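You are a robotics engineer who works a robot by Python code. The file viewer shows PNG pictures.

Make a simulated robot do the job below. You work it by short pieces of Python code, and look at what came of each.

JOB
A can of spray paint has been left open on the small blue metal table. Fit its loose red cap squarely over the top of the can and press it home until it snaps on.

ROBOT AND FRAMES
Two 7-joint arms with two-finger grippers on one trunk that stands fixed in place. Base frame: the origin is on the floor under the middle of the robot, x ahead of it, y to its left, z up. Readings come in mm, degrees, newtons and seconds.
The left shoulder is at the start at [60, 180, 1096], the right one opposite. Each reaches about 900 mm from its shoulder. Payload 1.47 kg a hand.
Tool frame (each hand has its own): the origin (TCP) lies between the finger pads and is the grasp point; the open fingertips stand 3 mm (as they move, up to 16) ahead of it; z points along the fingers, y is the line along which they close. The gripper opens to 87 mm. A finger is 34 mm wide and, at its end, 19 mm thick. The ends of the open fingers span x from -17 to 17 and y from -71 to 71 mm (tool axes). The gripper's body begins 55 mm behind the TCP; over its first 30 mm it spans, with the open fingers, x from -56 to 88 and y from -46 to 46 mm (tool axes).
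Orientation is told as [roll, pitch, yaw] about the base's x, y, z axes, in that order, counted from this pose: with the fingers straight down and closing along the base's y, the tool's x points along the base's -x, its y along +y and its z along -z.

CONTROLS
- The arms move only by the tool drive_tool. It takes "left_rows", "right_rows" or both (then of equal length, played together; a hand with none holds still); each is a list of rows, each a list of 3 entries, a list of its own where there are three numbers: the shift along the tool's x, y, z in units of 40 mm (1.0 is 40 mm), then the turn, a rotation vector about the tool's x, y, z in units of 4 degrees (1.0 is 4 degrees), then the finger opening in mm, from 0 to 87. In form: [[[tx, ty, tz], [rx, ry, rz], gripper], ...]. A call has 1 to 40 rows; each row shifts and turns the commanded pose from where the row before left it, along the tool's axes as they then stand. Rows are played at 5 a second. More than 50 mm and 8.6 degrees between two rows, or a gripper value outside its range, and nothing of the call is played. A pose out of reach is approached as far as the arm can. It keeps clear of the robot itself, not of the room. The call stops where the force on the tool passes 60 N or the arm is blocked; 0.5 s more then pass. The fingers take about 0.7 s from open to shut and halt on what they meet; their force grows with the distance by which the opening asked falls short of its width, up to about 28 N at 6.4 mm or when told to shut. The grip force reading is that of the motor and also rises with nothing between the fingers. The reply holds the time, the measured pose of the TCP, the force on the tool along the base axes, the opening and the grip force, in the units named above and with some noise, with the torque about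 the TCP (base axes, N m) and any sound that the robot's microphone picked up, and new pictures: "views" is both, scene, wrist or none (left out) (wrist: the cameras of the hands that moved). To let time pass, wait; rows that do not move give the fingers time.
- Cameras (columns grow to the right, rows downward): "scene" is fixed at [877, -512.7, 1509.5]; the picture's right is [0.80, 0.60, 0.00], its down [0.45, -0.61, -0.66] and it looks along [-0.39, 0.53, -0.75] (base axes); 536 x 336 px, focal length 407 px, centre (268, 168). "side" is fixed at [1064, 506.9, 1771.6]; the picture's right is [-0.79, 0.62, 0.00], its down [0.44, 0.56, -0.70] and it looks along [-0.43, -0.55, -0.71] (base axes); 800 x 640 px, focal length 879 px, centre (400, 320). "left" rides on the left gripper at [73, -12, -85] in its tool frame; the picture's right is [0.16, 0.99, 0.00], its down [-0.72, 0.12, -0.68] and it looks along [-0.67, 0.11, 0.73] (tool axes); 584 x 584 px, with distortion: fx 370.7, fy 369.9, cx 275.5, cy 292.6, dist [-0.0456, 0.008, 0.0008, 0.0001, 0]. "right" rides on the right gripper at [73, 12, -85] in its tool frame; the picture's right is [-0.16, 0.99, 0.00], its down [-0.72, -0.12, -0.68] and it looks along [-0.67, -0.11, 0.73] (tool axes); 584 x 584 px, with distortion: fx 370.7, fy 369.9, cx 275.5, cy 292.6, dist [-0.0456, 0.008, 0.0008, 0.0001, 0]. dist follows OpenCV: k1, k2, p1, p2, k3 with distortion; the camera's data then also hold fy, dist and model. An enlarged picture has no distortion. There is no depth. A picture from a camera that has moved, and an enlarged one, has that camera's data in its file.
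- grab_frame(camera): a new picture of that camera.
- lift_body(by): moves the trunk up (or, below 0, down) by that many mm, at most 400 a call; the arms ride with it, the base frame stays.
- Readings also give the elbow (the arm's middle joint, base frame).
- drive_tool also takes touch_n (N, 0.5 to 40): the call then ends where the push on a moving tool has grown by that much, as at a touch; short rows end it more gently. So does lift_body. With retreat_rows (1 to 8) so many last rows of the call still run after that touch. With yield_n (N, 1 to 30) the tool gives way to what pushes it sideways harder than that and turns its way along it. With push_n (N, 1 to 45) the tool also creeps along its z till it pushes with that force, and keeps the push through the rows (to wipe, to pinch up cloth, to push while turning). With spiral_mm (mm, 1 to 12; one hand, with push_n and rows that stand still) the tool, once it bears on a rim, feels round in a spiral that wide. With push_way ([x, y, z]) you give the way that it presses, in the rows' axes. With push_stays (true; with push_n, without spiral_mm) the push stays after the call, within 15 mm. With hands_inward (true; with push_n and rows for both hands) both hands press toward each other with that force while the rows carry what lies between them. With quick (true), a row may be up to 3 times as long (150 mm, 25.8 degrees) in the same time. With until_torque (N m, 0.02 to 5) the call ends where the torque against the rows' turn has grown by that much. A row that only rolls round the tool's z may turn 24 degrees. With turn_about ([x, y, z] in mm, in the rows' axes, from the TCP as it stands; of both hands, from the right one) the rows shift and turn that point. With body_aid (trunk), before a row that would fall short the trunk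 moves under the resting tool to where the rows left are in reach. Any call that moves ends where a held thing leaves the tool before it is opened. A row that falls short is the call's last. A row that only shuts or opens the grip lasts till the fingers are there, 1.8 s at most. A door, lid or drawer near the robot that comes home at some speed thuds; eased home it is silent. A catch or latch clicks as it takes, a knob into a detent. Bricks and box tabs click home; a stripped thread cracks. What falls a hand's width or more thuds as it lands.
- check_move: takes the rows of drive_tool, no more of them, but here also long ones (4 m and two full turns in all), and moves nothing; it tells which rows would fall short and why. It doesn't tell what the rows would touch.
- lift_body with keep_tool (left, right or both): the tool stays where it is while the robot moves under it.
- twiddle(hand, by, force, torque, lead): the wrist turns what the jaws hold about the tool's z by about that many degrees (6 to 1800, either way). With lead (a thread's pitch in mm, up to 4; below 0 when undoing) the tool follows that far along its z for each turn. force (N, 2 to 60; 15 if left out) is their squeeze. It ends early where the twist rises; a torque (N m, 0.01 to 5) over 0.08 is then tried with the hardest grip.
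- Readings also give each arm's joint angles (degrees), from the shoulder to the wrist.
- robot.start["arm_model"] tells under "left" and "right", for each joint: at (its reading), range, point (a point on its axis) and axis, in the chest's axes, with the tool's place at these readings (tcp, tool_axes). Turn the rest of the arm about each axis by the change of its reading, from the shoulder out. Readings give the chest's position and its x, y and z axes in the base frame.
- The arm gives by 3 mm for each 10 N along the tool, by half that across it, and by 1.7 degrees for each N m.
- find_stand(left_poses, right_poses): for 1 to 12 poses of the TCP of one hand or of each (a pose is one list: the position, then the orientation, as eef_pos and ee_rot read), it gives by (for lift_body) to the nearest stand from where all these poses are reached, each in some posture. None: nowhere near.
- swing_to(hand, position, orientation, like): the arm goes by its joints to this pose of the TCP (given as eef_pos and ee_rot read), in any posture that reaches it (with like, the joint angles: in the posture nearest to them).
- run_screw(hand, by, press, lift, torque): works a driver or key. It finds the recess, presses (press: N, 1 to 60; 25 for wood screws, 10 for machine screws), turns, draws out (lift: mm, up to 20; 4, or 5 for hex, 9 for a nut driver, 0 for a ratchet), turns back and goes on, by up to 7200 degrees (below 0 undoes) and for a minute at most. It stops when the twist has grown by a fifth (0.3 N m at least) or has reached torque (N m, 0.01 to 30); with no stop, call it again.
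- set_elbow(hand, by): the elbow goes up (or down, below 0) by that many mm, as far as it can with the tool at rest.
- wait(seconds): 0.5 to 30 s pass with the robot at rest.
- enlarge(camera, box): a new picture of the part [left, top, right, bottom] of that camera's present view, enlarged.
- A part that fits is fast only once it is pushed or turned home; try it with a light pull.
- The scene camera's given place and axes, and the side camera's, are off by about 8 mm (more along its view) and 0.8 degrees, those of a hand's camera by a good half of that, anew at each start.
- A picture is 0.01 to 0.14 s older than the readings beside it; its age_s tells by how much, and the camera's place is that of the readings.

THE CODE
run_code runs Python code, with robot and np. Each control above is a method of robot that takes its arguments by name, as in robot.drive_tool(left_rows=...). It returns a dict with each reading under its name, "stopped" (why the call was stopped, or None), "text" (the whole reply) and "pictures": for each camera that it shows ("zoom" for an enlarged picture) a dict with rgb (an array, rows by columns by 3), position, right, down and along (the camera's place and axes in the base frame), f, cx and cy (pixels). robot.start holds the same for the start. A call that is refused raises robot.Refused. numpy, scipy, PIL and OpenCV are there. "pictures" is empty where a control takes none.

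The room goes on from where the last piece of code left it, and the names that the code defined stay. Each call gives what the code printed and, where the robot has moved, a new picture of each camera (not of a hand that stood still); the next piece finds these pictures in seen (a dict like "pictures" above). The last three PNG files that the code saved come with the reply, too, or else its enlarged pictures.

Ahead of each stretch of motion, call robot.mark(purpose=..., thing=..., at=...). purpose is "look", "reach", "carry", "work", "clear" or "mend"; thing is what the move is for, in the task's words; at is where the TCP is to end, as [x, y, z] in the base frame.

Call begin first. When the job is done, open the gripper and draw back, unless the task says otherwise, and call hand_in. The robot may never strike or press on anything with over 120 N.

Request:
begin()

```text
The code runs in /workdir/runs/start0.
time_s: 0.0
left_eef_pos: [523.0, 118.1, 1085.4]
left_ee_rot: [0.0, 0.0, 0.0]
left_wrist_force: [1.1, 0.9, -0.6]
left_torque: [0.0, 0.01, 0.01]
left_width: 86.7
left_grip_force: 0.1
left_joint angles: [-15.2, 24.3, -0.9, 101.6, -21.9, 61.1, 26.2]
left_elbow: [236.4, 242.1, 1409.9]
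right_eef_pos: [436.1, -280.3, 1081.1]
right_ee_rot: [0.0, 0.0, 0.0]
right_wrist_force: [0.4, -0.6, 0.0]
right_torque: [0.0, 0.01, 0.03]
right_width: 86.7
right_grip_force: 0.1
right_joint angles: [14.1, 6.5, 9.9, 117.8, -25.5, 56.9, 9.9]
right_elbow: [135.7, -314.6, 1425.0]
trunk travel left (down, up): [-96.0, 134.0]
chest position: [29.8, -0.2, 1096.7]
chest axes: [[1.0, 0.0, 0.0], [0.0, 1.0, 0.0], [0.0, 0.0, 1.0]]
at 0 s; pictures: scene, right, left, side
```

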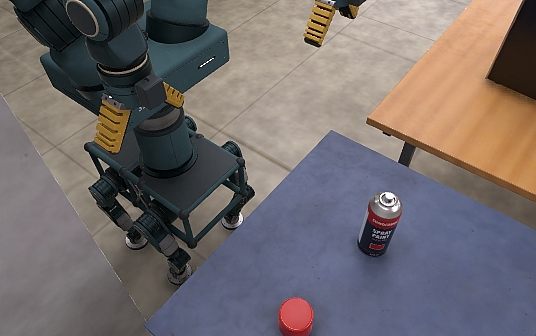

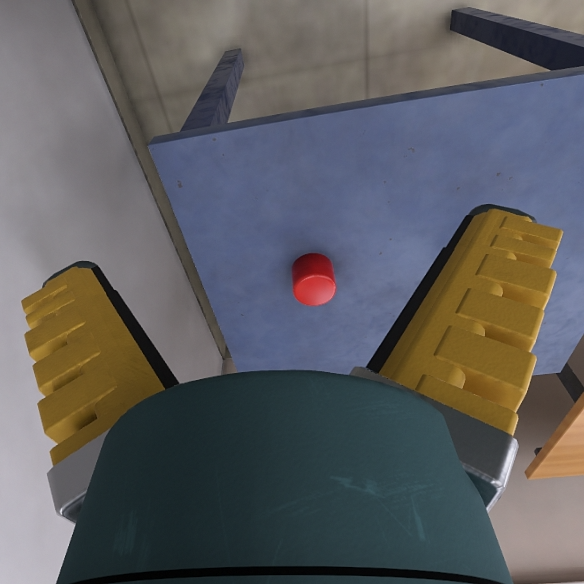

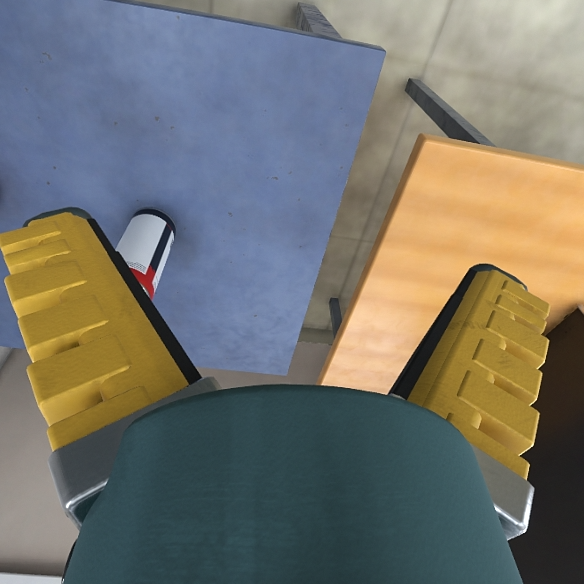

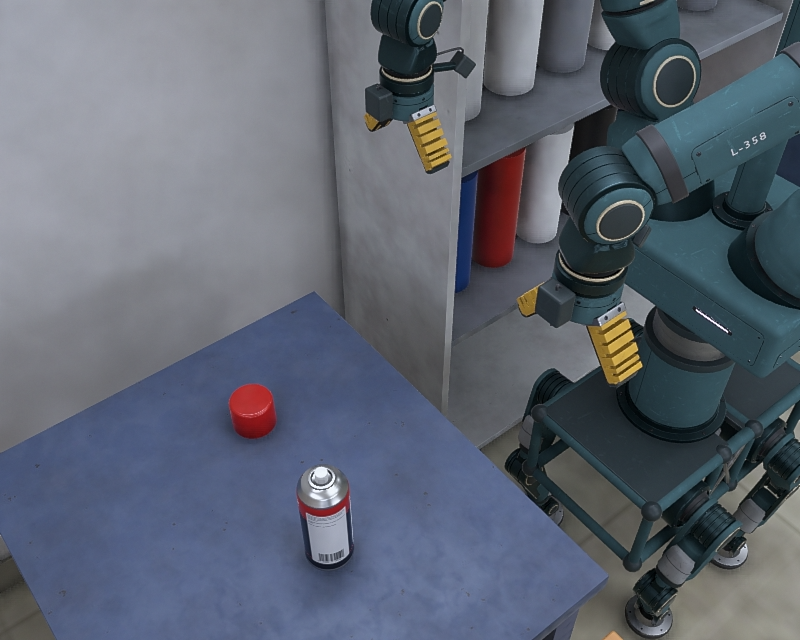

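```python
import cv2, pickle
from PIL import Image
P0 = robot.start['pictures']
for k,v in P0.items():
    print(k, {kk:(vv if kk!='rgb' else vv.shape) for kk,vv in v.items()})
Z={}
Z['side_can']=robot.enlarge(camera='side', box=[265,450,385,580])['pictures']['zoom']
Z['side_cap']=robot.enlarge(camera='side', box=[210,370,295,455])['pictures']['zoom']
Z['scene_can']=robot.enlarge(camera='scene', box=[340,180,420,265])['pictures']['zoom']
for k,v in Z.items():
    print(k, {kk:(vv if kk!='rgb' else vv.shape) for kk,vv in v.items()})
    Image.fromarray(v['rgb']).save(k+'.png')
print(robot.start['arm_model'])
```

```text
scene {'position': array([ 877. , -512.7, 1509.5]), 'right': array([0.8022, 0.5971, 0.    ]), 'down': array([ 0.4504, -0.6052, -0.6564]), 'along': array([-0.3919,  0.5266, -0.7544]), 'f': 407.1, 'cx': 268.0, 'cy': 168.0, 'age_s': 0.104, 'rgb': (336, 536, 3)}
right {'position': array([ 361.5, -266.7, 1166. ]), 'right': array([1.600e-01, 9.871e-01, 5.000e-04]), 'down': array([ 0.7231, -0.1176,  0.6807]), 'along': array([ 0.672 , -0.1086, -0.7326]), 'f': 370.7, 'cx': 275.5, 'cy': 292.6, 'fy': 369.9, 'dist': array([-0.0456,  0.008 ,  0.0008,  0.0001,  0.    ]), 'model': 'radial', 'age_s': 0.109, 'rgb': (584, 584, 3)}
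left {'position': array([ 449.8,  107.3, 1170.5]), 'right': array([-0.1588,  0.9873, -0.0012]), 'down': array([0.7226, 0.1171, 0.6812]), 'along': array([ 0.6727,  0.1074, -0.732 ]), 'f': 370.7, 'cx': 275.5, 'cy': 292.6, 'fy': 369.9, 'dist': array([-0.0456,  0.008 ,  0.0008,  0.0001,  0.    ]), 'model': 'radial', 'age_s': 0.101, 'rgb': (584, 584, 3)}
side {'position': array([1064. ,  506.9, 1771.6]), 'right': array([-0.7882,  0.6154,  0.    ]), 'down': array([ 0.4395,  0.563 , -0.6999]), 'along': array([-0.4307, -0.5517, -0.7142]), 'f': 879.2, 'cx': 400.0, 'cy': 320.0, 'age_s': 0.083, 'rgb': (640, 800, 3)}
side_can {'position': array([1064. ,  506.9, 1771.6]), 'right': array([-0.7882,  0.6154,  0.    ]), 'down': array([ 0.4395,  0.563 , -0.6999]), 'along': array([-0.4307, -0.5517, -0.7142]), 'f': 4328.3, 'cx': 769.2, 'cy': -640.0, 'age_s': 0.083, 'rgb': (640, 800, 3)}
side_cap {'position': array([1064. ,  506.9, 1771.6]), 'right': array([-0.7882,  0.6154,  0.    ]), 'down': array([ 0.4395,  0.563 , -0.6999]), 'along': array([-0.4307, -0.5517, -0.7142]), 'f': 6619.8, 'cx': 1510.6, 'cy': -376.5, 'age_s': 0.083, 'rgb': (640, 800, 3)}
scene_can {'position': array([ 877. , -512.7, 1509.5]), 'right': array([0.8022, 0.5971, 0.    ]), 'down': array([ 0.4504, -0.6052, -0.6564]), 'along': array([-0.3919,  0.5266, -0.7544]), 'f': 1609.2, 'cx': -174.7, 'cy': -47.4, 'age_s': 0.104, 'rgb': (336, 536, 3)}
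{'left': {'at': [-15.16, 24.32, -0.86, 101.55, -21.88, 61.14, 26.2], 'range': [[-129.0, 129.0], [-84.0, 118.0], [-147.0, 147.0], [2.0, 147.0], [-164.0, 164.0], [-115.0, 115.0], [-172.0, 172.0]], 'point': [[30.0, 122.9, -155.6], [30.0, 179.7, 0.0], [73.4, 202.8, 97.5], [207.8, 243.4, 313.4], [313.6, 207.0, 292.0], [493.1, 118.6, 181.7], [493.1, 118.6, 111.7]], 'axis': [[0.0, 0.3429, 0.9394], [0.2616, 0.9067, -0.331], [-0.3975, -0.2113, -0.893], [0.2484, 0.912, -0.3264], [-0.7858, 0.3867, 0.4826], [0.4416, 0.8972, 0.0], [-0.0001, 0.0, 1.0]], 'slides': [False, False, False, False, False, False, False], 'tcp': [493.2, 118.6, -10.7], 'tool_axes': [[-1.0, 0.0, -0.0001], [0.0, 1.0, 0.0], [0.0001, 0.0, -1.0]]}, 'right': {'at': [14.12, 6.55, 9.85, 117.82, -25.46, 56.87, 9.93], 'range': [[-129.0, 129.0], [-84.0, 118.0], [-147.0, 147.0], [2.0, 147.0], [-164.0, 164.0], [-115.0, 115.0], [-172.0, 172.0]], 'point': [[30.0, -122.9, -155.6], [30.0, -179.7, 0.0], [42.1, -219.8, 100.9], [107.4, -314.3, 331.3], [217.2, -311.5, 300.9], [405.6, -278.4, 176.1], [405.6, -278.4, 106.1]], 'axis': [[0.0, 0.3429, -0.9394], [0.244, 0.911, 0.3325], [0.1106, -0.3668, 0.9237], [0.0755, 0.9298, 0.3602], [0.8248, 0.1447, -0.5466], [-0.1727, 0.985, 0.0002], [0.0, 0.0002, -1.0]], 'slides': [False, False, False, False, False, False, False], 'tcp': [405.6, -278.4, -16.3], 'tool_axes': [[-1.0, -0.0002, 0.0], [-0.0002, 1.0, 0.0002], [0.0, 0.0002, -1.0]]}}
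at 0 s; pictures: side_can.png, side_cap.png, scene_can.png
```

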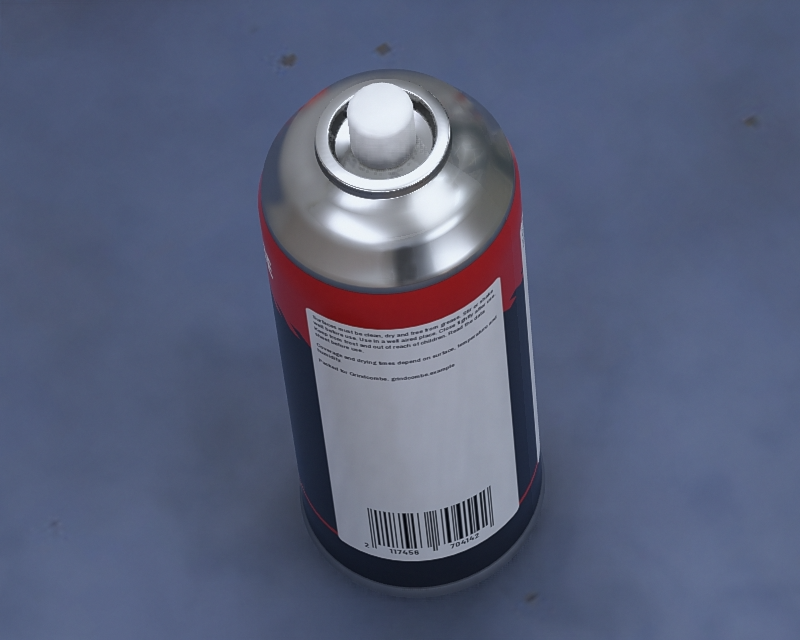

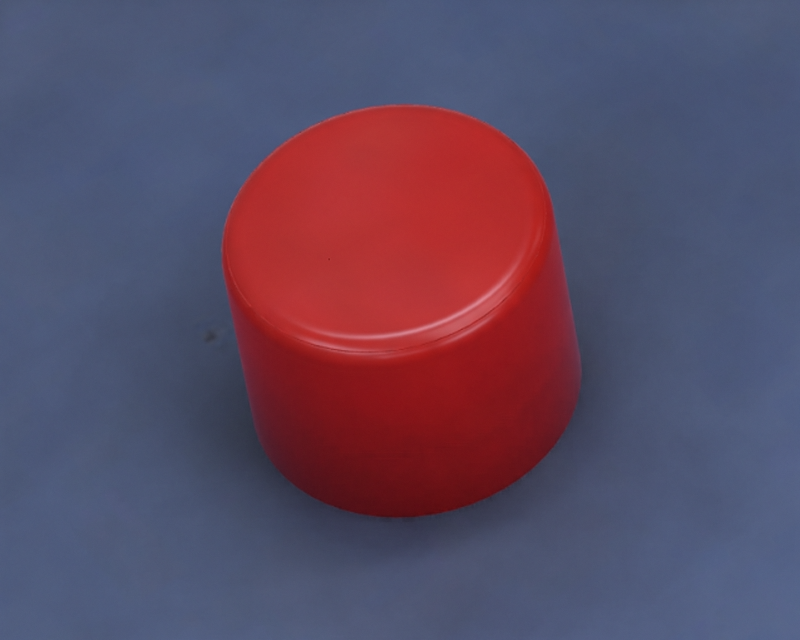

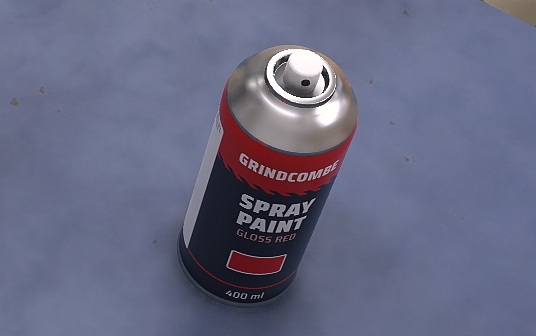

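```python
Z['scene_cap']=robot.enlarge(camera='scene', box=[256,286,336,336])['pictures']['zoom']
Z['right_cap']=robot.enlarge(camera='right', box=[264,230,364,330])['pictures']['zoom']
Z['left_can']=robot.enlarge(camera='left', box=[90,195,200,305])['pictures']['zoom']
for k in ['scene_cap','right_cap','left_can']:
    v=Z[k]
    print(k, {kk:(vv if kk!='rgb' else vv.shape) for kk,vv in v.items()})
    Image.fromarray(v['rgb']).save(k+'.png')
```

```text
scene_cap {'position': array([ 877. , -512.7, 1509.5]), 'right': array([0.8022, 0.5971, 0.    ]), 'down': array([ 0.4504, -0.6052, -0.6564]), 'along': array([-0.3919,  0.5266, -0.7544]), 'f': 2727.5, 'cx': 80.4, 'cy': -789.6, 'age_s': 0.104, 'rgb': (336, 536, 3)}
right_cap {'position': array([ 361.5, -266.7, 1166. ]), 'right': array([1.600e-01, 9.871e-01, 5.000e-04]), 'down': array([ 0.7231, -0.1176,  0.6807]), 'along': array([ 0.672 , -0.1086, -0.7326]), 'f': 2152.7, 'cx': 67.5, 'cy': 365.8, 'age_s': 0.109, 'rgb': (584, 584, 3)}
left_can {'position': array([ 449.8,  107.3, 1170.5]), 'right': array([-0.1588,  0.9873, -0.0012]), 'down': array([0.7226, 0.1171, 0.6812]), 'along': array([ 0.6727,  0.1074, -0.732 ]), 'f': 1921.5, 'cx': 976.0, 'cy': 517.2, 'age_s': 0.101, 'rgb': (584, 584, 3)}
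at 0 s; pictures: scene_cap.png, right_cap.png, left_can.png
```

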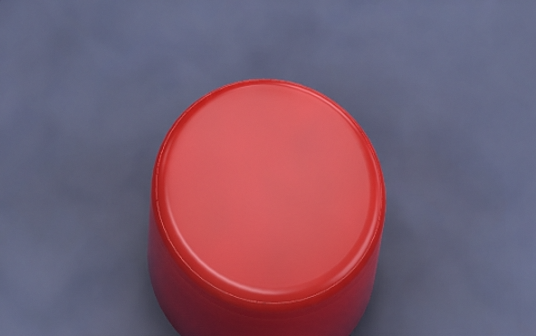

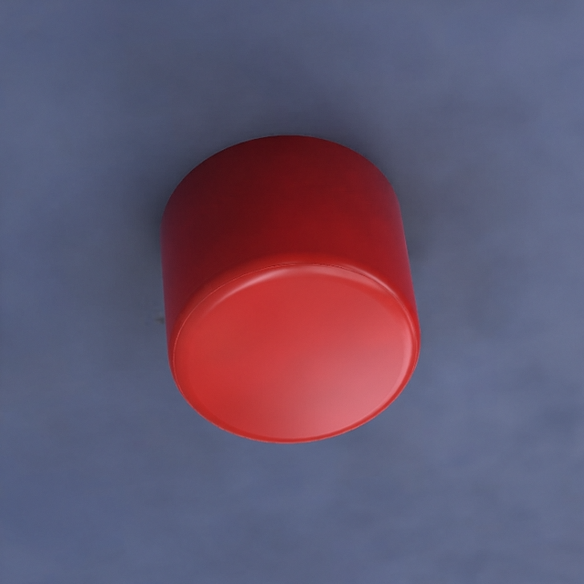

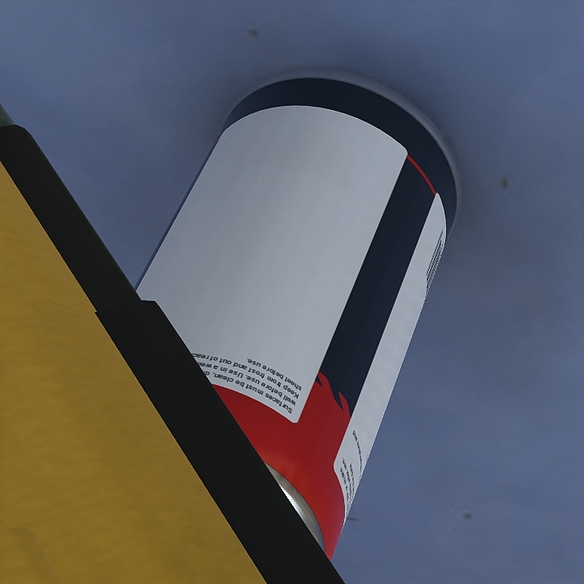

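```python
from scipy.optimize import least_squares
from scipy.spatial.transform import Rotation as Rot
def ray(c,u,v):
    if 'dist' in c and c['dist'] is not None:
        K=np.array([[c['f'],0,c['cx']],[0,c.get('fy',c['f']),c['cy']],[0,0,1]])
        x,y=cv2.undistortPoints(np.array([[[u,v]]],float),K,np.array(c['dist']))[0,0]
    else:
        x=(u-c['cx'])/c['f']; y=(v-c['cy'])/c['f']
    d=np.array(c['along'])+x*np.array(c['right'])+y*np.array(c['down'])
    return np.array(c['position'],float), d/np.linalg.norm(d)
def proj(c,P):
    P=np.atleast_2d(P)-np.array(c['position'])
    z=P@np.array(c['along']); x=P@np.array(c['right'])/z; y=P@np.array(c['down'])/z
    if 'dist' in c and c['dist'] is not None:
        k1,k2,p1,p2,k3=c['dist']; r2=x*x+y*y; s=1+k1*r2+k2*r2*r2+k3*r2**3
        x,y=x*s+2*p1*x*y+p2*(r2+2*x*x), y*s+p1*(r2+2*y*y)+2*p2*x*y
    return np.stack([c['cx']+c['f']*x, c['cy']+c.get('fy',c['f'])*y],1)
def tri(obs):
    A=np.zeros((3,3)); b=np.zeros(3); R=[]
    for c,u,v in obs:
        o,d=ray(c,u,v); M=np.eye(3)-np.outer(d,d); A+=M; b+=M@o; R.append((o,M))
    p=np.linalg.solve(A,b)
    return p.round(1),[round(float(np.linalg.norm(M@(p-o))),1) for o,M in R]
def onz(c,u,v,z):
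    o,d=ray(c,u,v); return o+d*(z-o[2])/d[2]
print('captop',tri([(Z['side_cap'],388,228),(Z['scene_cap'],268,189),(Z['right_cap'],296,352)]))
print('nozzle',tri([(Z['side_can'],381,108),(Z['scene_can'],305,63)]))
print('ring',tri([(Z['side_can'],383,136),(Z['scene_can'],301,76)]))
print('corner L',tri([(P0['scene'],331,130),(P0['side'],607,577),(P0['left'],385,50)]))
print('corner R',tri([(P0['scene'],145,325),(P0['side'],314,292),(P0['right'],149,146)]))
print('spot',tri([(Z['side_can'],750,121),(Z['left_can'],252,33)]))
print('spot2',tri([(Z['side_can'],532,598),(Z['left_can'],505,183)]))
```

```text
captop (array([ 738.2, -262.4,  772.9]), [6.0, 13.4, 10.4])
nozzle (array([779.4, -16.3, 913.8]), [6.8, 6.8])
ring (array([779.8, -15.8, 903.3]), [6.7, 6.7])
corner L (array([514.7, 235.4, 731.4]), [17.6, 3.5, 15.0])
corner R (array([ 511.6, -435. ,  730.1]), [12.9, 4.6, 10.7])
spot (array([665.4,  -9.5, 818.1]), [2.0, 2.0])
spot2 (array([762.2,  22. , 719.5]), [3.2, 3.2])
at 0 s; pictures: none, as the robot has not moved
```

```python
def mosaic(cam, box, n=(3,3), S=3):
    # build an undistorted S-times picture of box from enlarged tiles
    l,t,r,b=box; tiles=[]
    for i in range(n[0]):
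        for j in range(n[1]):
            bx=[l+(r-l)*i/n[0], t+(b-t)*j/n[1], l+(r-l)*(i+1)/n[0], t+(b-t)*(j+1)/n[1]]
            tiles.append(robot.enlarge(camera=cam, box=[int(round(x)) for x in bx])['pictures']['zoom'])
    return tiles
def ortho(tiles, z, x0=480,x1=1080,y0=-480,y1=280,res=1.0):
    xs=np.arange(x0,x1,res); ys=np.arange(y0,y1,res)
    X,Y=np.meshgrid(xs,ys,indexing='ij'); P=np.stack([X.ravel(),Y.ravel(),np.full(X.size,z)],1)
    out=np.zeros(X.shape+(3,),np.uint8)
    for c in tiles:
        uv=proj(c,P).reshape(X.shape+(2,)).astype(np.float32)-0.5
        h,w=c['rgb'].shape[:2]
        m=(uv[...,0]>1)&(uv[...,0]<w-2)&(uv[...,1]>1)&(uv[...,1]<h-2)
        im=cv2.remap(cv2.GaussianBlur(c['rgb'],(0,0),0.8),uv[...,0],uv[...,1],cv2.INTER_LINEAR)
        out[m]=im[m]
    return out
T={}
T['side']=mosaic('side',[0,280,620,640],(3,2))
T['scene']=mosaic('scene',[135,120,536,336],(3,3))
T['right']=mosaic('right',[140,60,584,380],(3,2))
T['left']=mosaic('left',[0,0,400,380],(2,2))
O={k:ortho(v,727) for k,v in T.items()}
def enh(im):
    g=cv2.cvtColor(im,cv2.COLOR_RGB2GRAY).astype(np.float32)
    b=im[...,2].astype(np.float32)
    d=b-cv2.medianBlur(im[...,2],31).astype(np.float32)
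    return np.clip(128+d*8,0,255).astype(np.uint8)
Image.fromarray(np.vstack([np.hstack([O['side'],O['scene']]),np.hstack([O['right'],O['left']])])).save('o.png')
Image.fromarray(np.vstack([np.hstack([enh(O['side']),enh(O['scene'])]),np.hstack([enh(O['right']),enh(O['left'])])])).save('o2.png')
```

```text
at 0 s; pictures: o.png, o2.png
```

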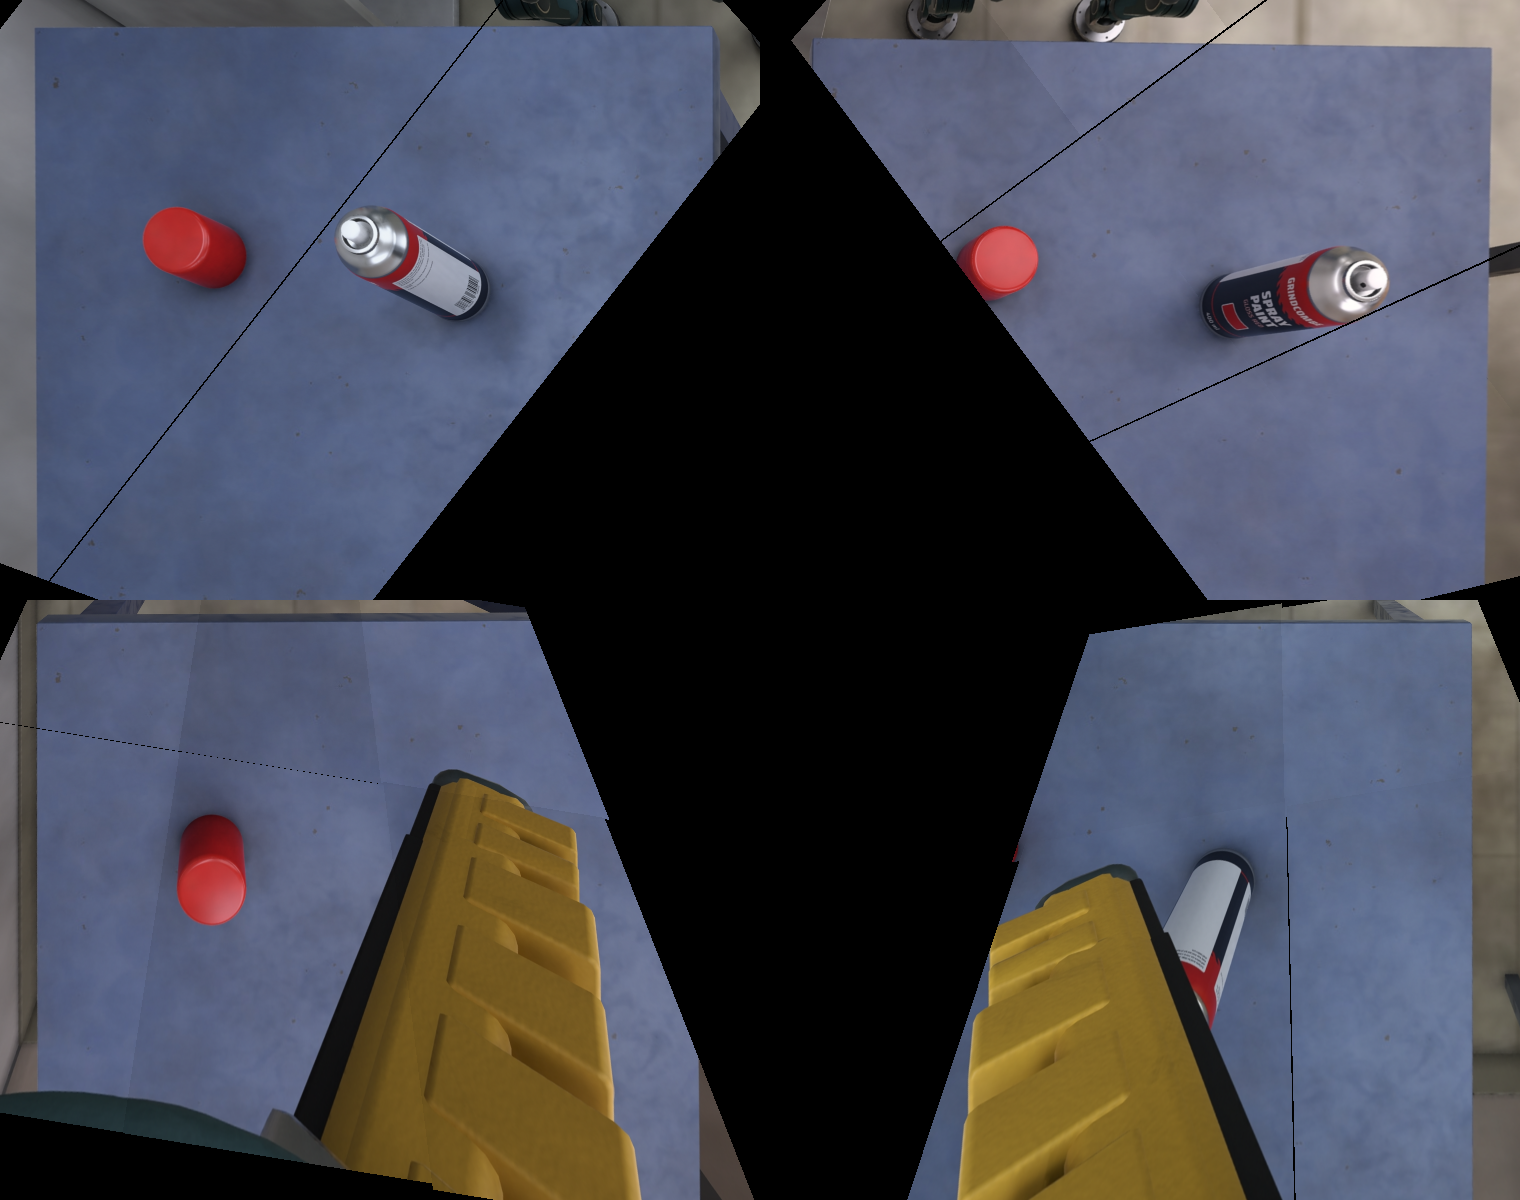

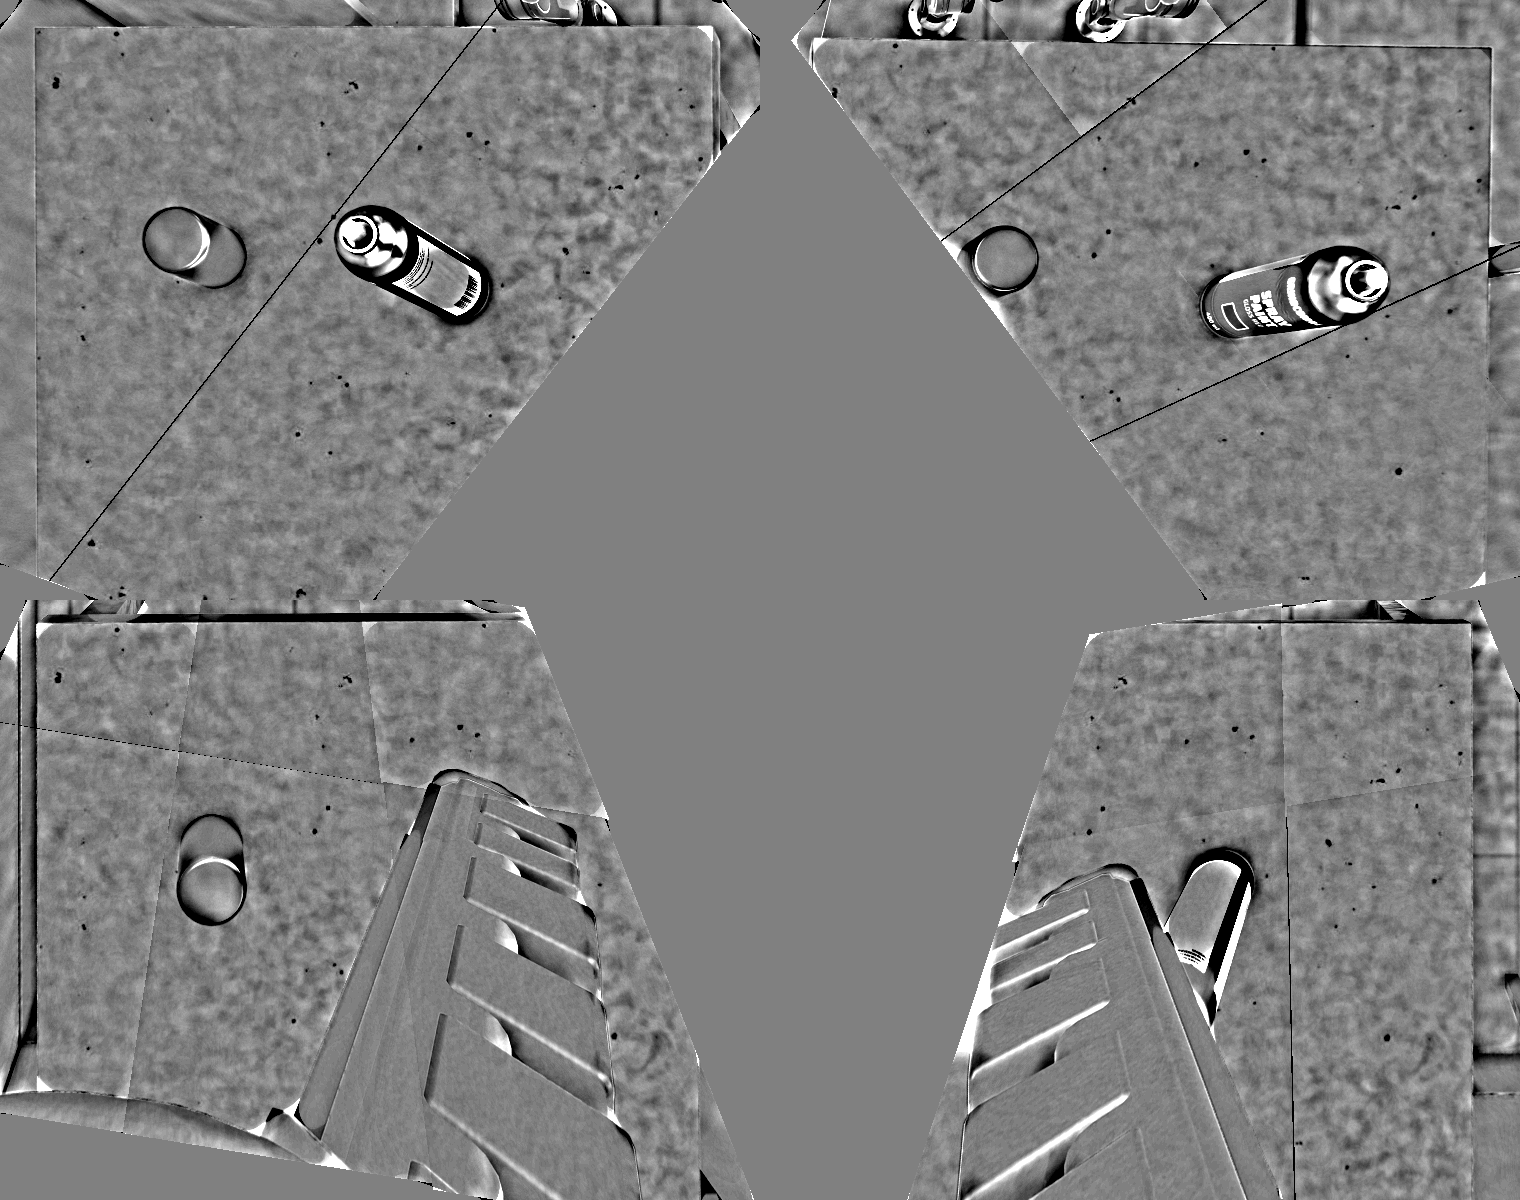

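```python
def tmask(im):
    f=im.astype(int)
    m=((f[...,2]-f[...,0])>12)&(f[...,2]>85)&(f[...,2]<200)&((f[...,2]-f[...,1])>12)
    m=cv2.morphologyEx(m.astype(np.uint8),cv2.MORPH_CLOSE,np.ones((5,5),np.uint8))
    return m
def band(im):
    b=im[...,2].copy()
    hole=(im.sum(2)==0).astype(np.uint8)
    b=np.where(hole,cv2.medianBlur(b,7),b).astype(np.float32)
    return cv2.GaussianBlur(b,(0,0),1.0)-cv2.GaussianBlur(b,(0,0),5)
def match(A,B,mA,mB,pts,h=18,s=30,thr=0.6):
    out={}
    for (i,j) in pts:
        if i-h<0 or j-h<0 or i+h+1>A.shape[0] or j+h+1>A.shape[1]: continue
        if mA[max(i-h-5,0):i+h+6,max(j-h-5,0):j+h+6].min()==0: continue
        i0,j0=max(i-h-s,0),max(j-h-s,0)
        W=B[i0:i+h+s+1,j0:j+h+s+1]
        r=cv2.matchTemplate(W,A[i-h:i+h+1,j-h:j+h+1],cv2.TM_CCOEFF_NORMED)
        a,b=np.unravel_index(r.argmax(),r.shape)
        if r[a,b]<thr or a in(0,r.shape[0]-1) or b in (0,r.shape[1]-1): continue
        da=0.5*(r[a-1,b]-r[a+1,b])/(r[a-1,b]-2*r[a,b]+r[a+1,b]); db=0.5*(r[a,b-1]-r[a,b+1])/(r[a,b-1]-2*r[a,b]+r[a,b+1])
        I,J=i0+a+h,j0+b+h
        if mB[max(I-h-5,0):I+h+6,max(J-h-5,0):J+h+6].min()==0: continue
        out[(i,j)]=(I+da,J+db)
    return out
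pts=[(i,j) for i in range(55,590,28) for j in range(62,720,28)]
Bd={k:band(v) for k,v in O.items()}; Mk={k:tmask(v) for k,v in O.items()}
def nrm(c,P):
    P=np.atleast_2d(P)-np.array(c['position']); z=P@np.array(c['along'])
    return np.stack([P@np.array(c['right'])/z,P@np.array(c['down'])/z],1)
def o2w(ij,z=727): 
    ij=np.array(ij,float); return np.stack([480+ij[:,0],-480+ij[:,1],np.full(len(ij),z)],1)
pairs=[]
for a,b in [('side','scene'),('side','right'),('side','left'),('scene','left'),('scene','right'),('left','right')]:
    m=match(Bd[a],Bd[b],Mk[a],Mk[b],pts)
    print(a,b,len(m))
    if len(m): pairs.append((a,T[a][0],nrm(T[a][0],o2w(list(m.keys()))),b,T[b][0],nrm(T[b][0],o2w(list(m.values())))))
def corr(c,d):
    # correction in camera axes: d[:3] shift mm, d[3:] rotvec deg
    Rm=np.stack([c['right'],c['down'],c['along']],1)
    R2=Rm@Rot.from_rotvec(np.radians(d[3:])).as_matrix()
    o=dict(c); o['position']=np.array(c['position'])+Rm@d[:3]; o['right'],o['down'],o['along']=R2.T
    return o
def n2z(c,n,z):
    d=np.array(c['along'])+n[:,:1]*np.array(c['right'])+n[:,1:]*np.array(c['down'])
    return c['position']+d*((z-c['position'][2])/d[:,2:])
names=['side','scene','right','left']
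sig={'side':[5,5,9,.5,.5,.5],'scene':[5,5,9,.5,.5,.5],'right':[2.7,2.7,4,.28,.28,.28],'left':[2.7,2.7,4,.28,.28,.28]}
def res(x):
    D={k:x[6*i:6*i+6] for i,k in enumerate(names)}; z=x[24]
    r=[D[k]/np.array(sig[k]) for k in names]
    for a,ca,na,b,cb,nb in pairs:
        e=(n2z(corr(ca,D[a]),na,z)-n2z(corr(cb,D[b]),nb,z))[:,:2].ravel()/0.4
        r.append(np.sign(e)*np.sqrt(2*np.log1p(e*e/2)))
    return np.concatenate(r)
def res0(x):
    D={k:x[6*i:6*i+6] for i,k in enumerate(names)}; z=x[24]
    r=[D[k]/np.array(sig[k]) for k in names]
    for a,ca,na,b,cb,nb in pairs:
        r.append((n2z(corr(ca,D[a]),na,z)-n2z(corr(cb,D[b]),nb,z))[:,:2].ravel()/2)
    return np.concatenate(r)
s=least_squares(res0,np.r_[np.zeros(24),727],loss='soft_l1')
s=least_squares(res,s.x)
D={k:s.x[6*i:6*i+6] for i,k in enumerate(names)}; zt=s.x[24]
np.set_printoptions(precision=2,suppress=True,linewidth=150)
print(D,zt, np.median(abs(s.fun[24:]))*0.4, np.sqrt(np.diag(np.linalg.inv(s.jac.T@s.jac))))
C=lambda k: corr(Z[k],D[k.split('_')[0]])
print('captop',tri([(C('side_cap'),388,228),(C('scene_cap'),268,189),(C('right_cap'),296,352)]))
print('nozzle',tri([(C('side_can'),381,108),(C('scene_can'),305,63)]))
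print('ring',tri([(C('side_can'),383,136),(C('scene_can'),301,76)]))
Image.fromarray(O['side'][::4,::4]).save('o.png')
```

```text
side scene 124
side right 129
side left 64
scene left 66
scene right 54
left right 29
{'side': array([ 0.76,  2.82, 11.91, -0.12,  0.06,  0.07]), 'scene': array([-6.04,  4.3 ,  6.48, -0.24, -1.24, -0.47]), 'right': array([ 3.04,  2.05, -2.08,  0.28, -0.08,  0.14]), 'left': array([-1.35,  0.22, -1.15,  0.04, -0.19, -0.17])} 718.629946170134 0.163756010456884 [2.77 2.36 5.82 0.02 0.1  0.1  2.46 2.44 3.96 0.03 0.1  0.11 2.1  1.88 2.29 0.02 0.1  0.11 2.04 1.82 2.25 0.04 0.11 0.11 3.28]
captop (array([ 732. , -266.1,  767.3]), [0.4, 0.1, 0.4])
nozzle (array([765.7, -23.6, 894.9]), [0.1, 0.1])
ring (array([766. , -23.2, 884.2]), [0.1, 0.1])
at 0 s; pictures: o.png
```

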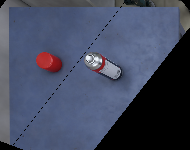

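```python
def circ(cx,cy,z,r,n=180):
    t=np.linspace(0,2*np.pi,n); return np.stack([cx+r*np.cos(t),cy+r*np.sin(t),np.full(n,z)],1)
def overlay(c,curves,fn=None):
    im=c['rgb'].copy()
    for P in curves:
        for u,v in proj(c,P)-0.5:
            if abs(u)<5000 and abs(v)<5000: cv2.circle(im,(int(round(u)),int(round(v))),0,(0,255,0),-1)
    if fn: Image.fromarray(im).save(fn)
    return im
def redmask(im):
    f=im.astype(float); return ((f[...,0]>1.35*f[...,1]+5)&(f[...,0]>0.9*f[...,2])).astype(np.uint8)
def contour(c):
    m=redmask(c['rgb']); cs,_=cv2.findContours(m,cv2.RETR_EXTERNAL,cv2.CHAIN_APPROX_NONE)
    k=max(cs,key=cv2.contourArea)[:,0].astype(float); h,w=m.shape
    return k[(k[:,0]>2)&(k[:,0]<w-3)&(k[:,1]>2)&(k[:,1]<h-3)]+0.5
def sdist(c,P,pts):
    uv=proj(c,P); hull=uv[cv2.convexHull(uv.astype(np.float32),returnPoints=False)[:,0]]
    e=np.roll(hull,-1,0)-hull; n=np.stack([e[:,1],-e[:,0]],1); n/=np.linalg.norm(n,axis=1)[:,None]+1e-12
    if ((hull.mean(0)-hull)*n).sum(1).mean()>0: n=-n
    d=(pts@n.T-(hull*n).sum(1)).max(1)
    return (d+0.5)*((P.mean(0)-c['position'])@c['along'])/c['f']
def capmodel(x,y,zb,h,rb,rt,fil=2.5):
    return np.vstack([circ(x,y,zb,rb)]+[circ(x,y,zb+h-fil+fil*np.sin(a),rt-fil+fil*np.cos(a)) for a in np.linspace(0,np.pi/2,5)])
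cs={k:contour(Z[k])[::5] for k in ['side_cap','scene_cap','right_cap']}
f=lambda p: np.concatenate([sdist(C(k),capmodel(*p),v) for k,v in cs.items()]+[[ (p[2]-zt)*3 ]])
r=least_squares(f,[732,-266,zt,49,33,32.5,2.5],loss='soft_l1',f_scale=0.3); print(r.x, np.median(abs(r.fun))); capfit=r.x
cv_=[circ(766,-23.3,zt,33),circ(766,-23.3,884.2,16),circ(766,-23.3,894.9,7),circ(766,-23.3,864,31.5),circ(766,-23.3,856,33)]
overlay(C('side_can'),cv_,'a.png'); overlay(C('scene_can'),cv_,'b.png')
R0=np.diag([-1.,1,-1])
def Rof(rpy): return Rot.from_euler('xyz',rpy,degrees=True).as_matrix()@R0
for p in [0,-10,-20,-30,-40]:
    print(p, Rof([0,p,0])[:,2], robot.find_stand(right_poses=[[732,-266,748,0,p,0],[766,-23,950,0,p,0],[766,-23,885,0,p,0]])['text'])
```

```text
[ 732.36 -266.18  718.6    51.19   32.41   31.98    4.57] 0.06223692563862523
0 [ 0.  0. -1.] by: None
-10 [ 0.17  0.   -0.98] by: None
-20 [ 0.34  0.   -0.94] by: 0.0
-30 [ 0.5   0.   -0.87] by: 0.0
-40 [ 0.64  0.   -0.77] by: 0.0
at 0 s; pictures: scene, side, a.png, b.png
```

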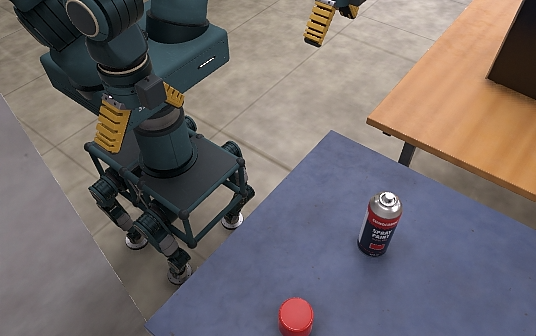

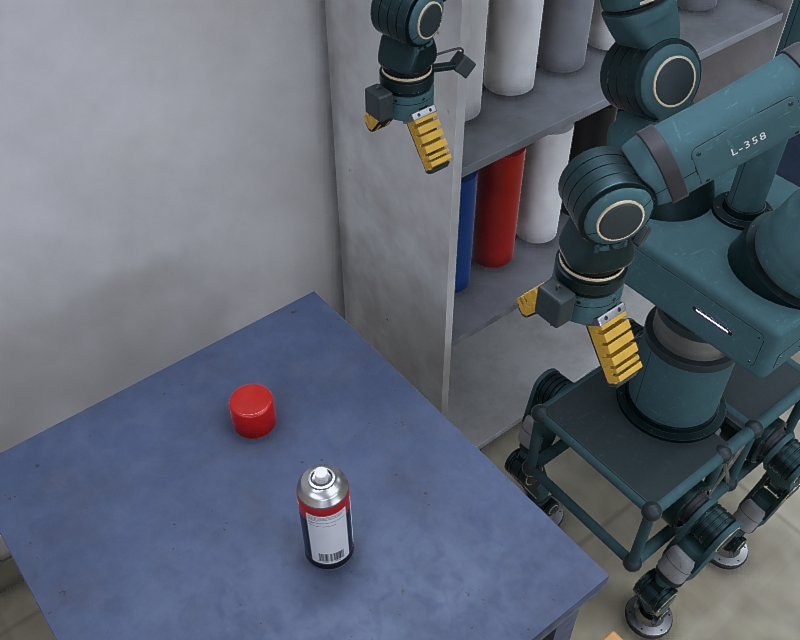

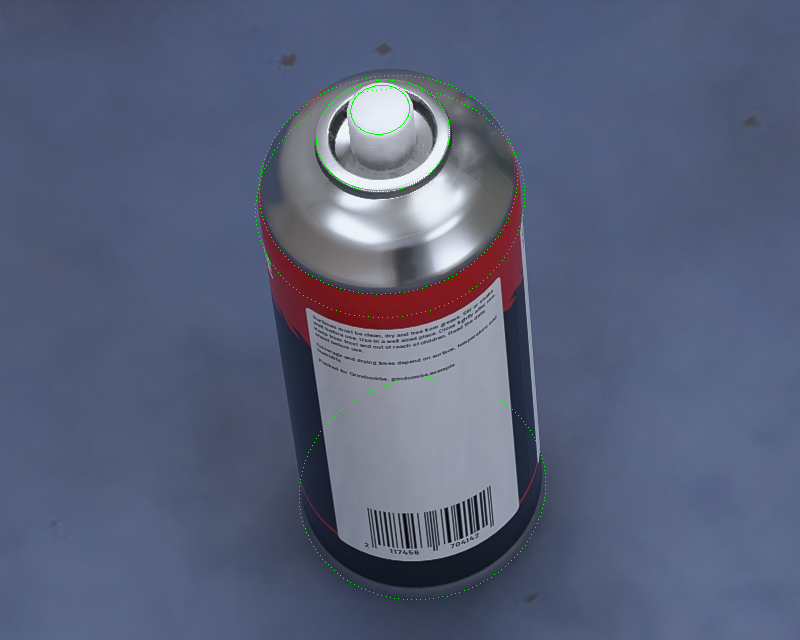

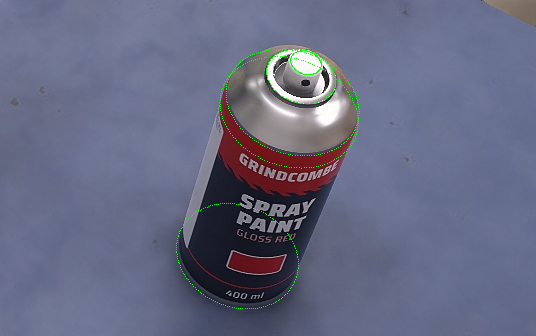

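```python
def path_rows(p0,Ra,ctrl,Rb,n,grip,ease=True):
    # Bezier path from p0 through control points ctrl (last = end), orientation slerped
    pts=np.array([p0]+list(ctrl),float)
    def bez(t):
        q=pts.copy()
        while len(q)>1: q=(1-t)*q[:-1]+t*q[1:]
        return q[0]
    ts=np.linspace(0,1,400); B=np.array([bez(t) for t in ts]); L=np.r_[0,np.cumsum(np.linalg.norm(np.diff(B,axis=0),axis=1))]
    rv=Rot.from_matrix(Ra.T@Rb).as_rotvec(); rows=[]; pp=np.array(p0,float); Rp=Ra
    for i in range(1,n+1):
        u=i/n; s=(0.5-0.5*np.cos(np.pi*u)) if ease else u
        p=bez(np.interp(s*L[-1],L,ts)); Rn=Ra@Rot.from_rotvec(rv*s).as_matrix()
        g=grip(u) if callable(grip) else grip
        rows.append([(Rp.T@(p-pp)/40).tolist(),(np.degrees(Rot.from_matrix(Rp.T@Rn).as_rotvec())/4).tolist(),float(g)])
        pp,Rp=p,Rn
    return rows
Rg=Rof([0,-25,0])
grasp=np.array([732.3,-266.2,751.0]); pre=grasp-70*Rg[:,2]
p0=np.array(robot.start['right_eef_pos']); 
rows=path_rows(p0,Rof(robot.start['right_ee_rot']),[pre-110*Rg[:,2],pre],Rg,15,87)
print(robot.check_move(right_rows=rows)['text'])
robot.mark(purpose='reach',thing='red cap',at=grasp.tolist())
r=robot.drive_tool(right_rows=rows); print(r['text'], pre)
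```

```text
every row is in reach
time_s: 1.7
left_eef_pos: [523.3, 118.3, 1085.2]
left_ee_rot: [0.0, 0.0, 0.0]
left_wrist_force: [-0.9, 1.0, 0.9]
left_torque: [-0.02, -0.01, 0.01]
left_width: 86.7
left_grip_force: 0.0
left_joint angles: [-15.2, 24.3, -0.9, 101.6, -21.9, 61.1, 26.2]
left_elbow: [236.4, 242.1, 1409.9]
right_eef_pos: [500.3, -274.8, 1031.0]
right_ee_rot: [0.0, -4.9, 0.1]
right_wrist_force: [0.6, 1.0, 0.6]
right_torque: [-0.03, 0.0, 0.01]
right_width: 86.7
right_grip_force: 0.1
right_joint angles: [13.4, 17.3, 8.4, 112.6, -30.5, 47.3, 13.9]
right_elbow: [199.5, -319.1, 1402.5]
right joints allow a turn about the tool's z of: [240.0, -210.0]
the right forearm leant on something, up to 16 N
trunk travel left (down, up): [-96.0, 134.0]
chest position: [30.0, -0.1, 1096.7]
chest axes: [[1.0, 0.0, -0.0002], [0.0, 1.0, -0.0001], [0.0002, 0.0001, 1.0]]
stops so far: 1
stopped in row 6 (right hand): the arm was blocked; the commanded pose is now the measured one [ 702.72 -266.2   814.44]
at 2 s; pictures: scene, right, side
```

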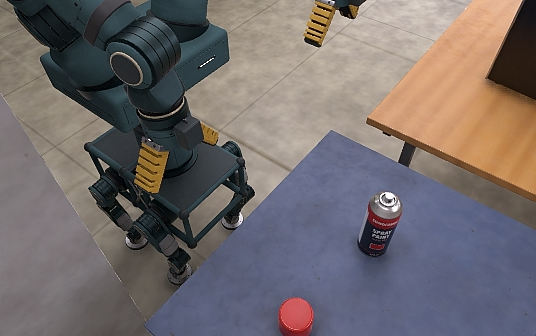

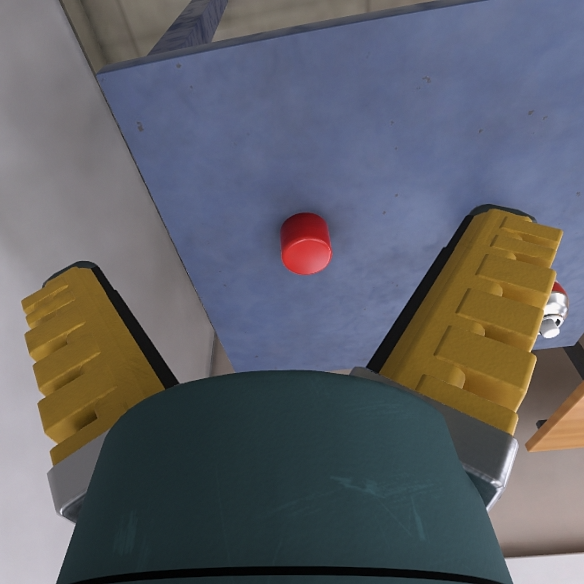

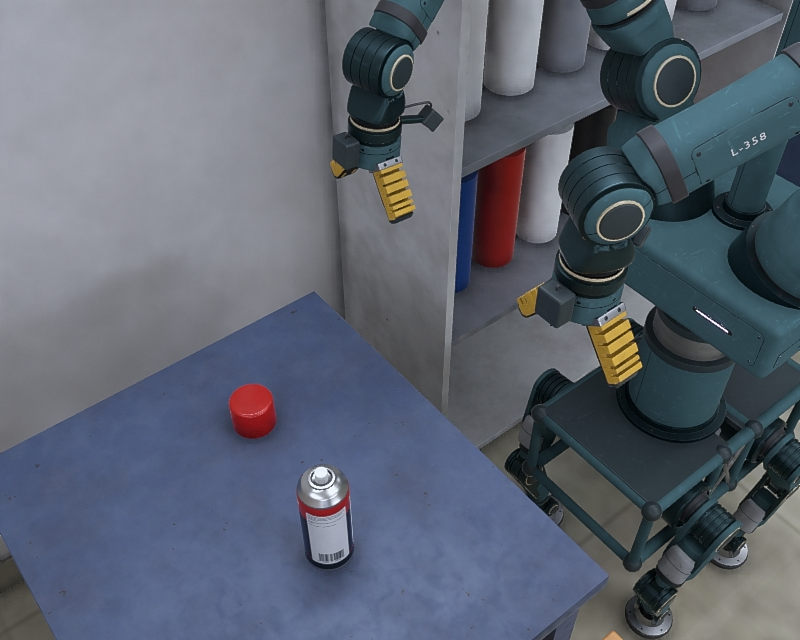

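```python
S1=dict(seen); r1=r
cS=corr(P0['side'],D['side']); cC=corr(P0['scene'],D['scene'])
def vline(c,uv1,uv2):
    o,d1=ray(c,*uv1); _,d2=ray(c,*uv2); n=np.cross(d1,d2); n/=np.linalg.norm(n); return o,n
o1,n1=vline(cS,(462,0),(443,410)); o2,n2=vline(cC,(2,96),(145,322))
print(n1,n2)
for z in [500,1000,1400]:
    print(z,np.linalg.solve([n1[:2],n2[:2]],[n1@o1-n1[2]*z,n2@o2-n2[2]*z]))
a=robot.enlarge(camera='side', box=[300,0,600,240])['pictures']['zoom']
b=robot.enlarge(camera='scene', box=[0,0,240,150])['pictures']['zoom']
c=robot.enlarge(camera='side', box=[520,0,800,224])['pictures']['zoom']
print([k for k in r.keys()])
```

```text
[ 0.74 -0.67 -0.01] [-0.21 -0.98  0.01]
500 [ 247.75 -384.49]
1000 [ 253.3  -382.75]
1400 [ 257.74 -381.35]
['stopped', 'text', 'time_s', 'left_eef_pos', 'left_ee_rot', 'left_wrist_force', 'left_torque', 'left_width', 'left_grip_force', 'left_joint angles', 'left_elbow', 'right_eef_pos', 'right_ee_rot', 'right_wrist_force', 'right_torque', 'right_width', 'right_grip_force', 'right_joint angles', 'right_elbow', "right joints allow a turn about the tool's z of", 'the right forearm leant on something, up to 16 N', 'trunk travel left (down, up)', 'chest position', 'chest axes', 'stops so far', 'stopped in row 6 (right hand)', 'pictures']
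at 2 s; pictures: 042_zoom.png, 043_zoom.png, 044_zoom.png
```

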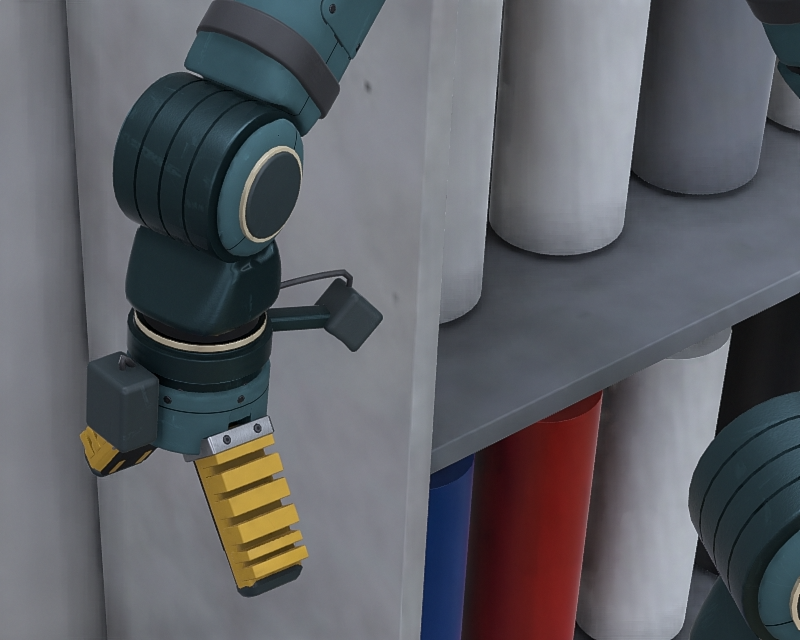

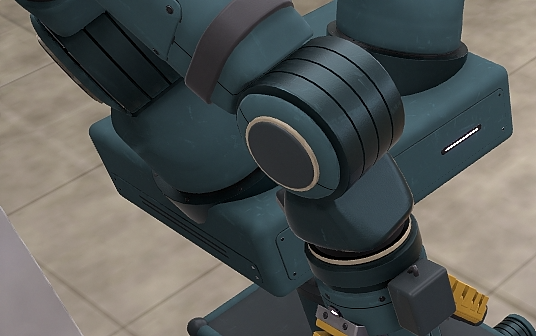

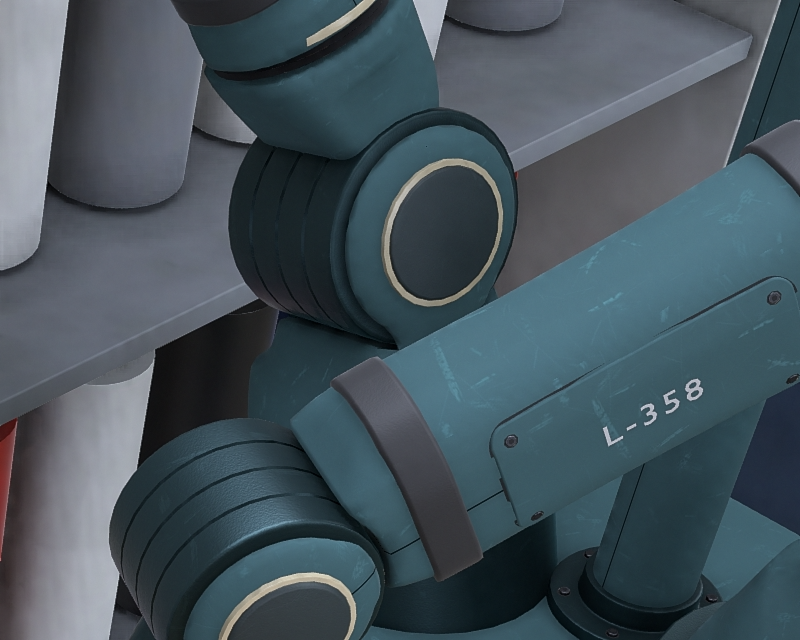

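```python
robot.mark(purpose='mend',thing='right elbow, clear of the shelf',at=list(r1['right_eef_pos']))
r=robot.set_elbow(hand='right',by=17); print(r['text'])
```

```text
time_s: 2.9
left_eef_pos: [523.0, 118.1, 1085.4]
left_ee_rot: [0.0, 0.0, 0.0]
left_wrist_force: [-0.5, -1.3, -0.2]
left_torque: [0.02, -0.01, 0.01]
left_width: 86.7
left_grip_force: 0.1
left_joint angles: [-15.2, 24.3, -0.9, 101.5, -21.9, 61.2, 26.2]
left_elbow: [236.4, 242.1, 1409.9]
right_eef_pos: [499.9, -275.0, 1031.0]
right_ee_rot: [0.0, -5.0, 0.1]
right_wrist_force: [-0.2, 0.2, -0.2]
right_torque: [0.0, 0.0, 0.0]
right_width: 86.7
right_grip_force: 0.0
right_joint angles: [-8.1, 17.7, -16.9, 112.6, -20.2, 44.3, 5.1]
right_elbow: [207.1, -286.6, 1409.6]
trunk travel left (down, up): [-96.0, 134.0]
chest position: [29.8, -0.2, 1096.5]
chest axes: [[1.0, 0.0, 0.0], [0.0, 1.0, 0.0], [0.0, 0.0, 1.0]]
stops so far: 1
at 3 s; pictures: scene, side
```

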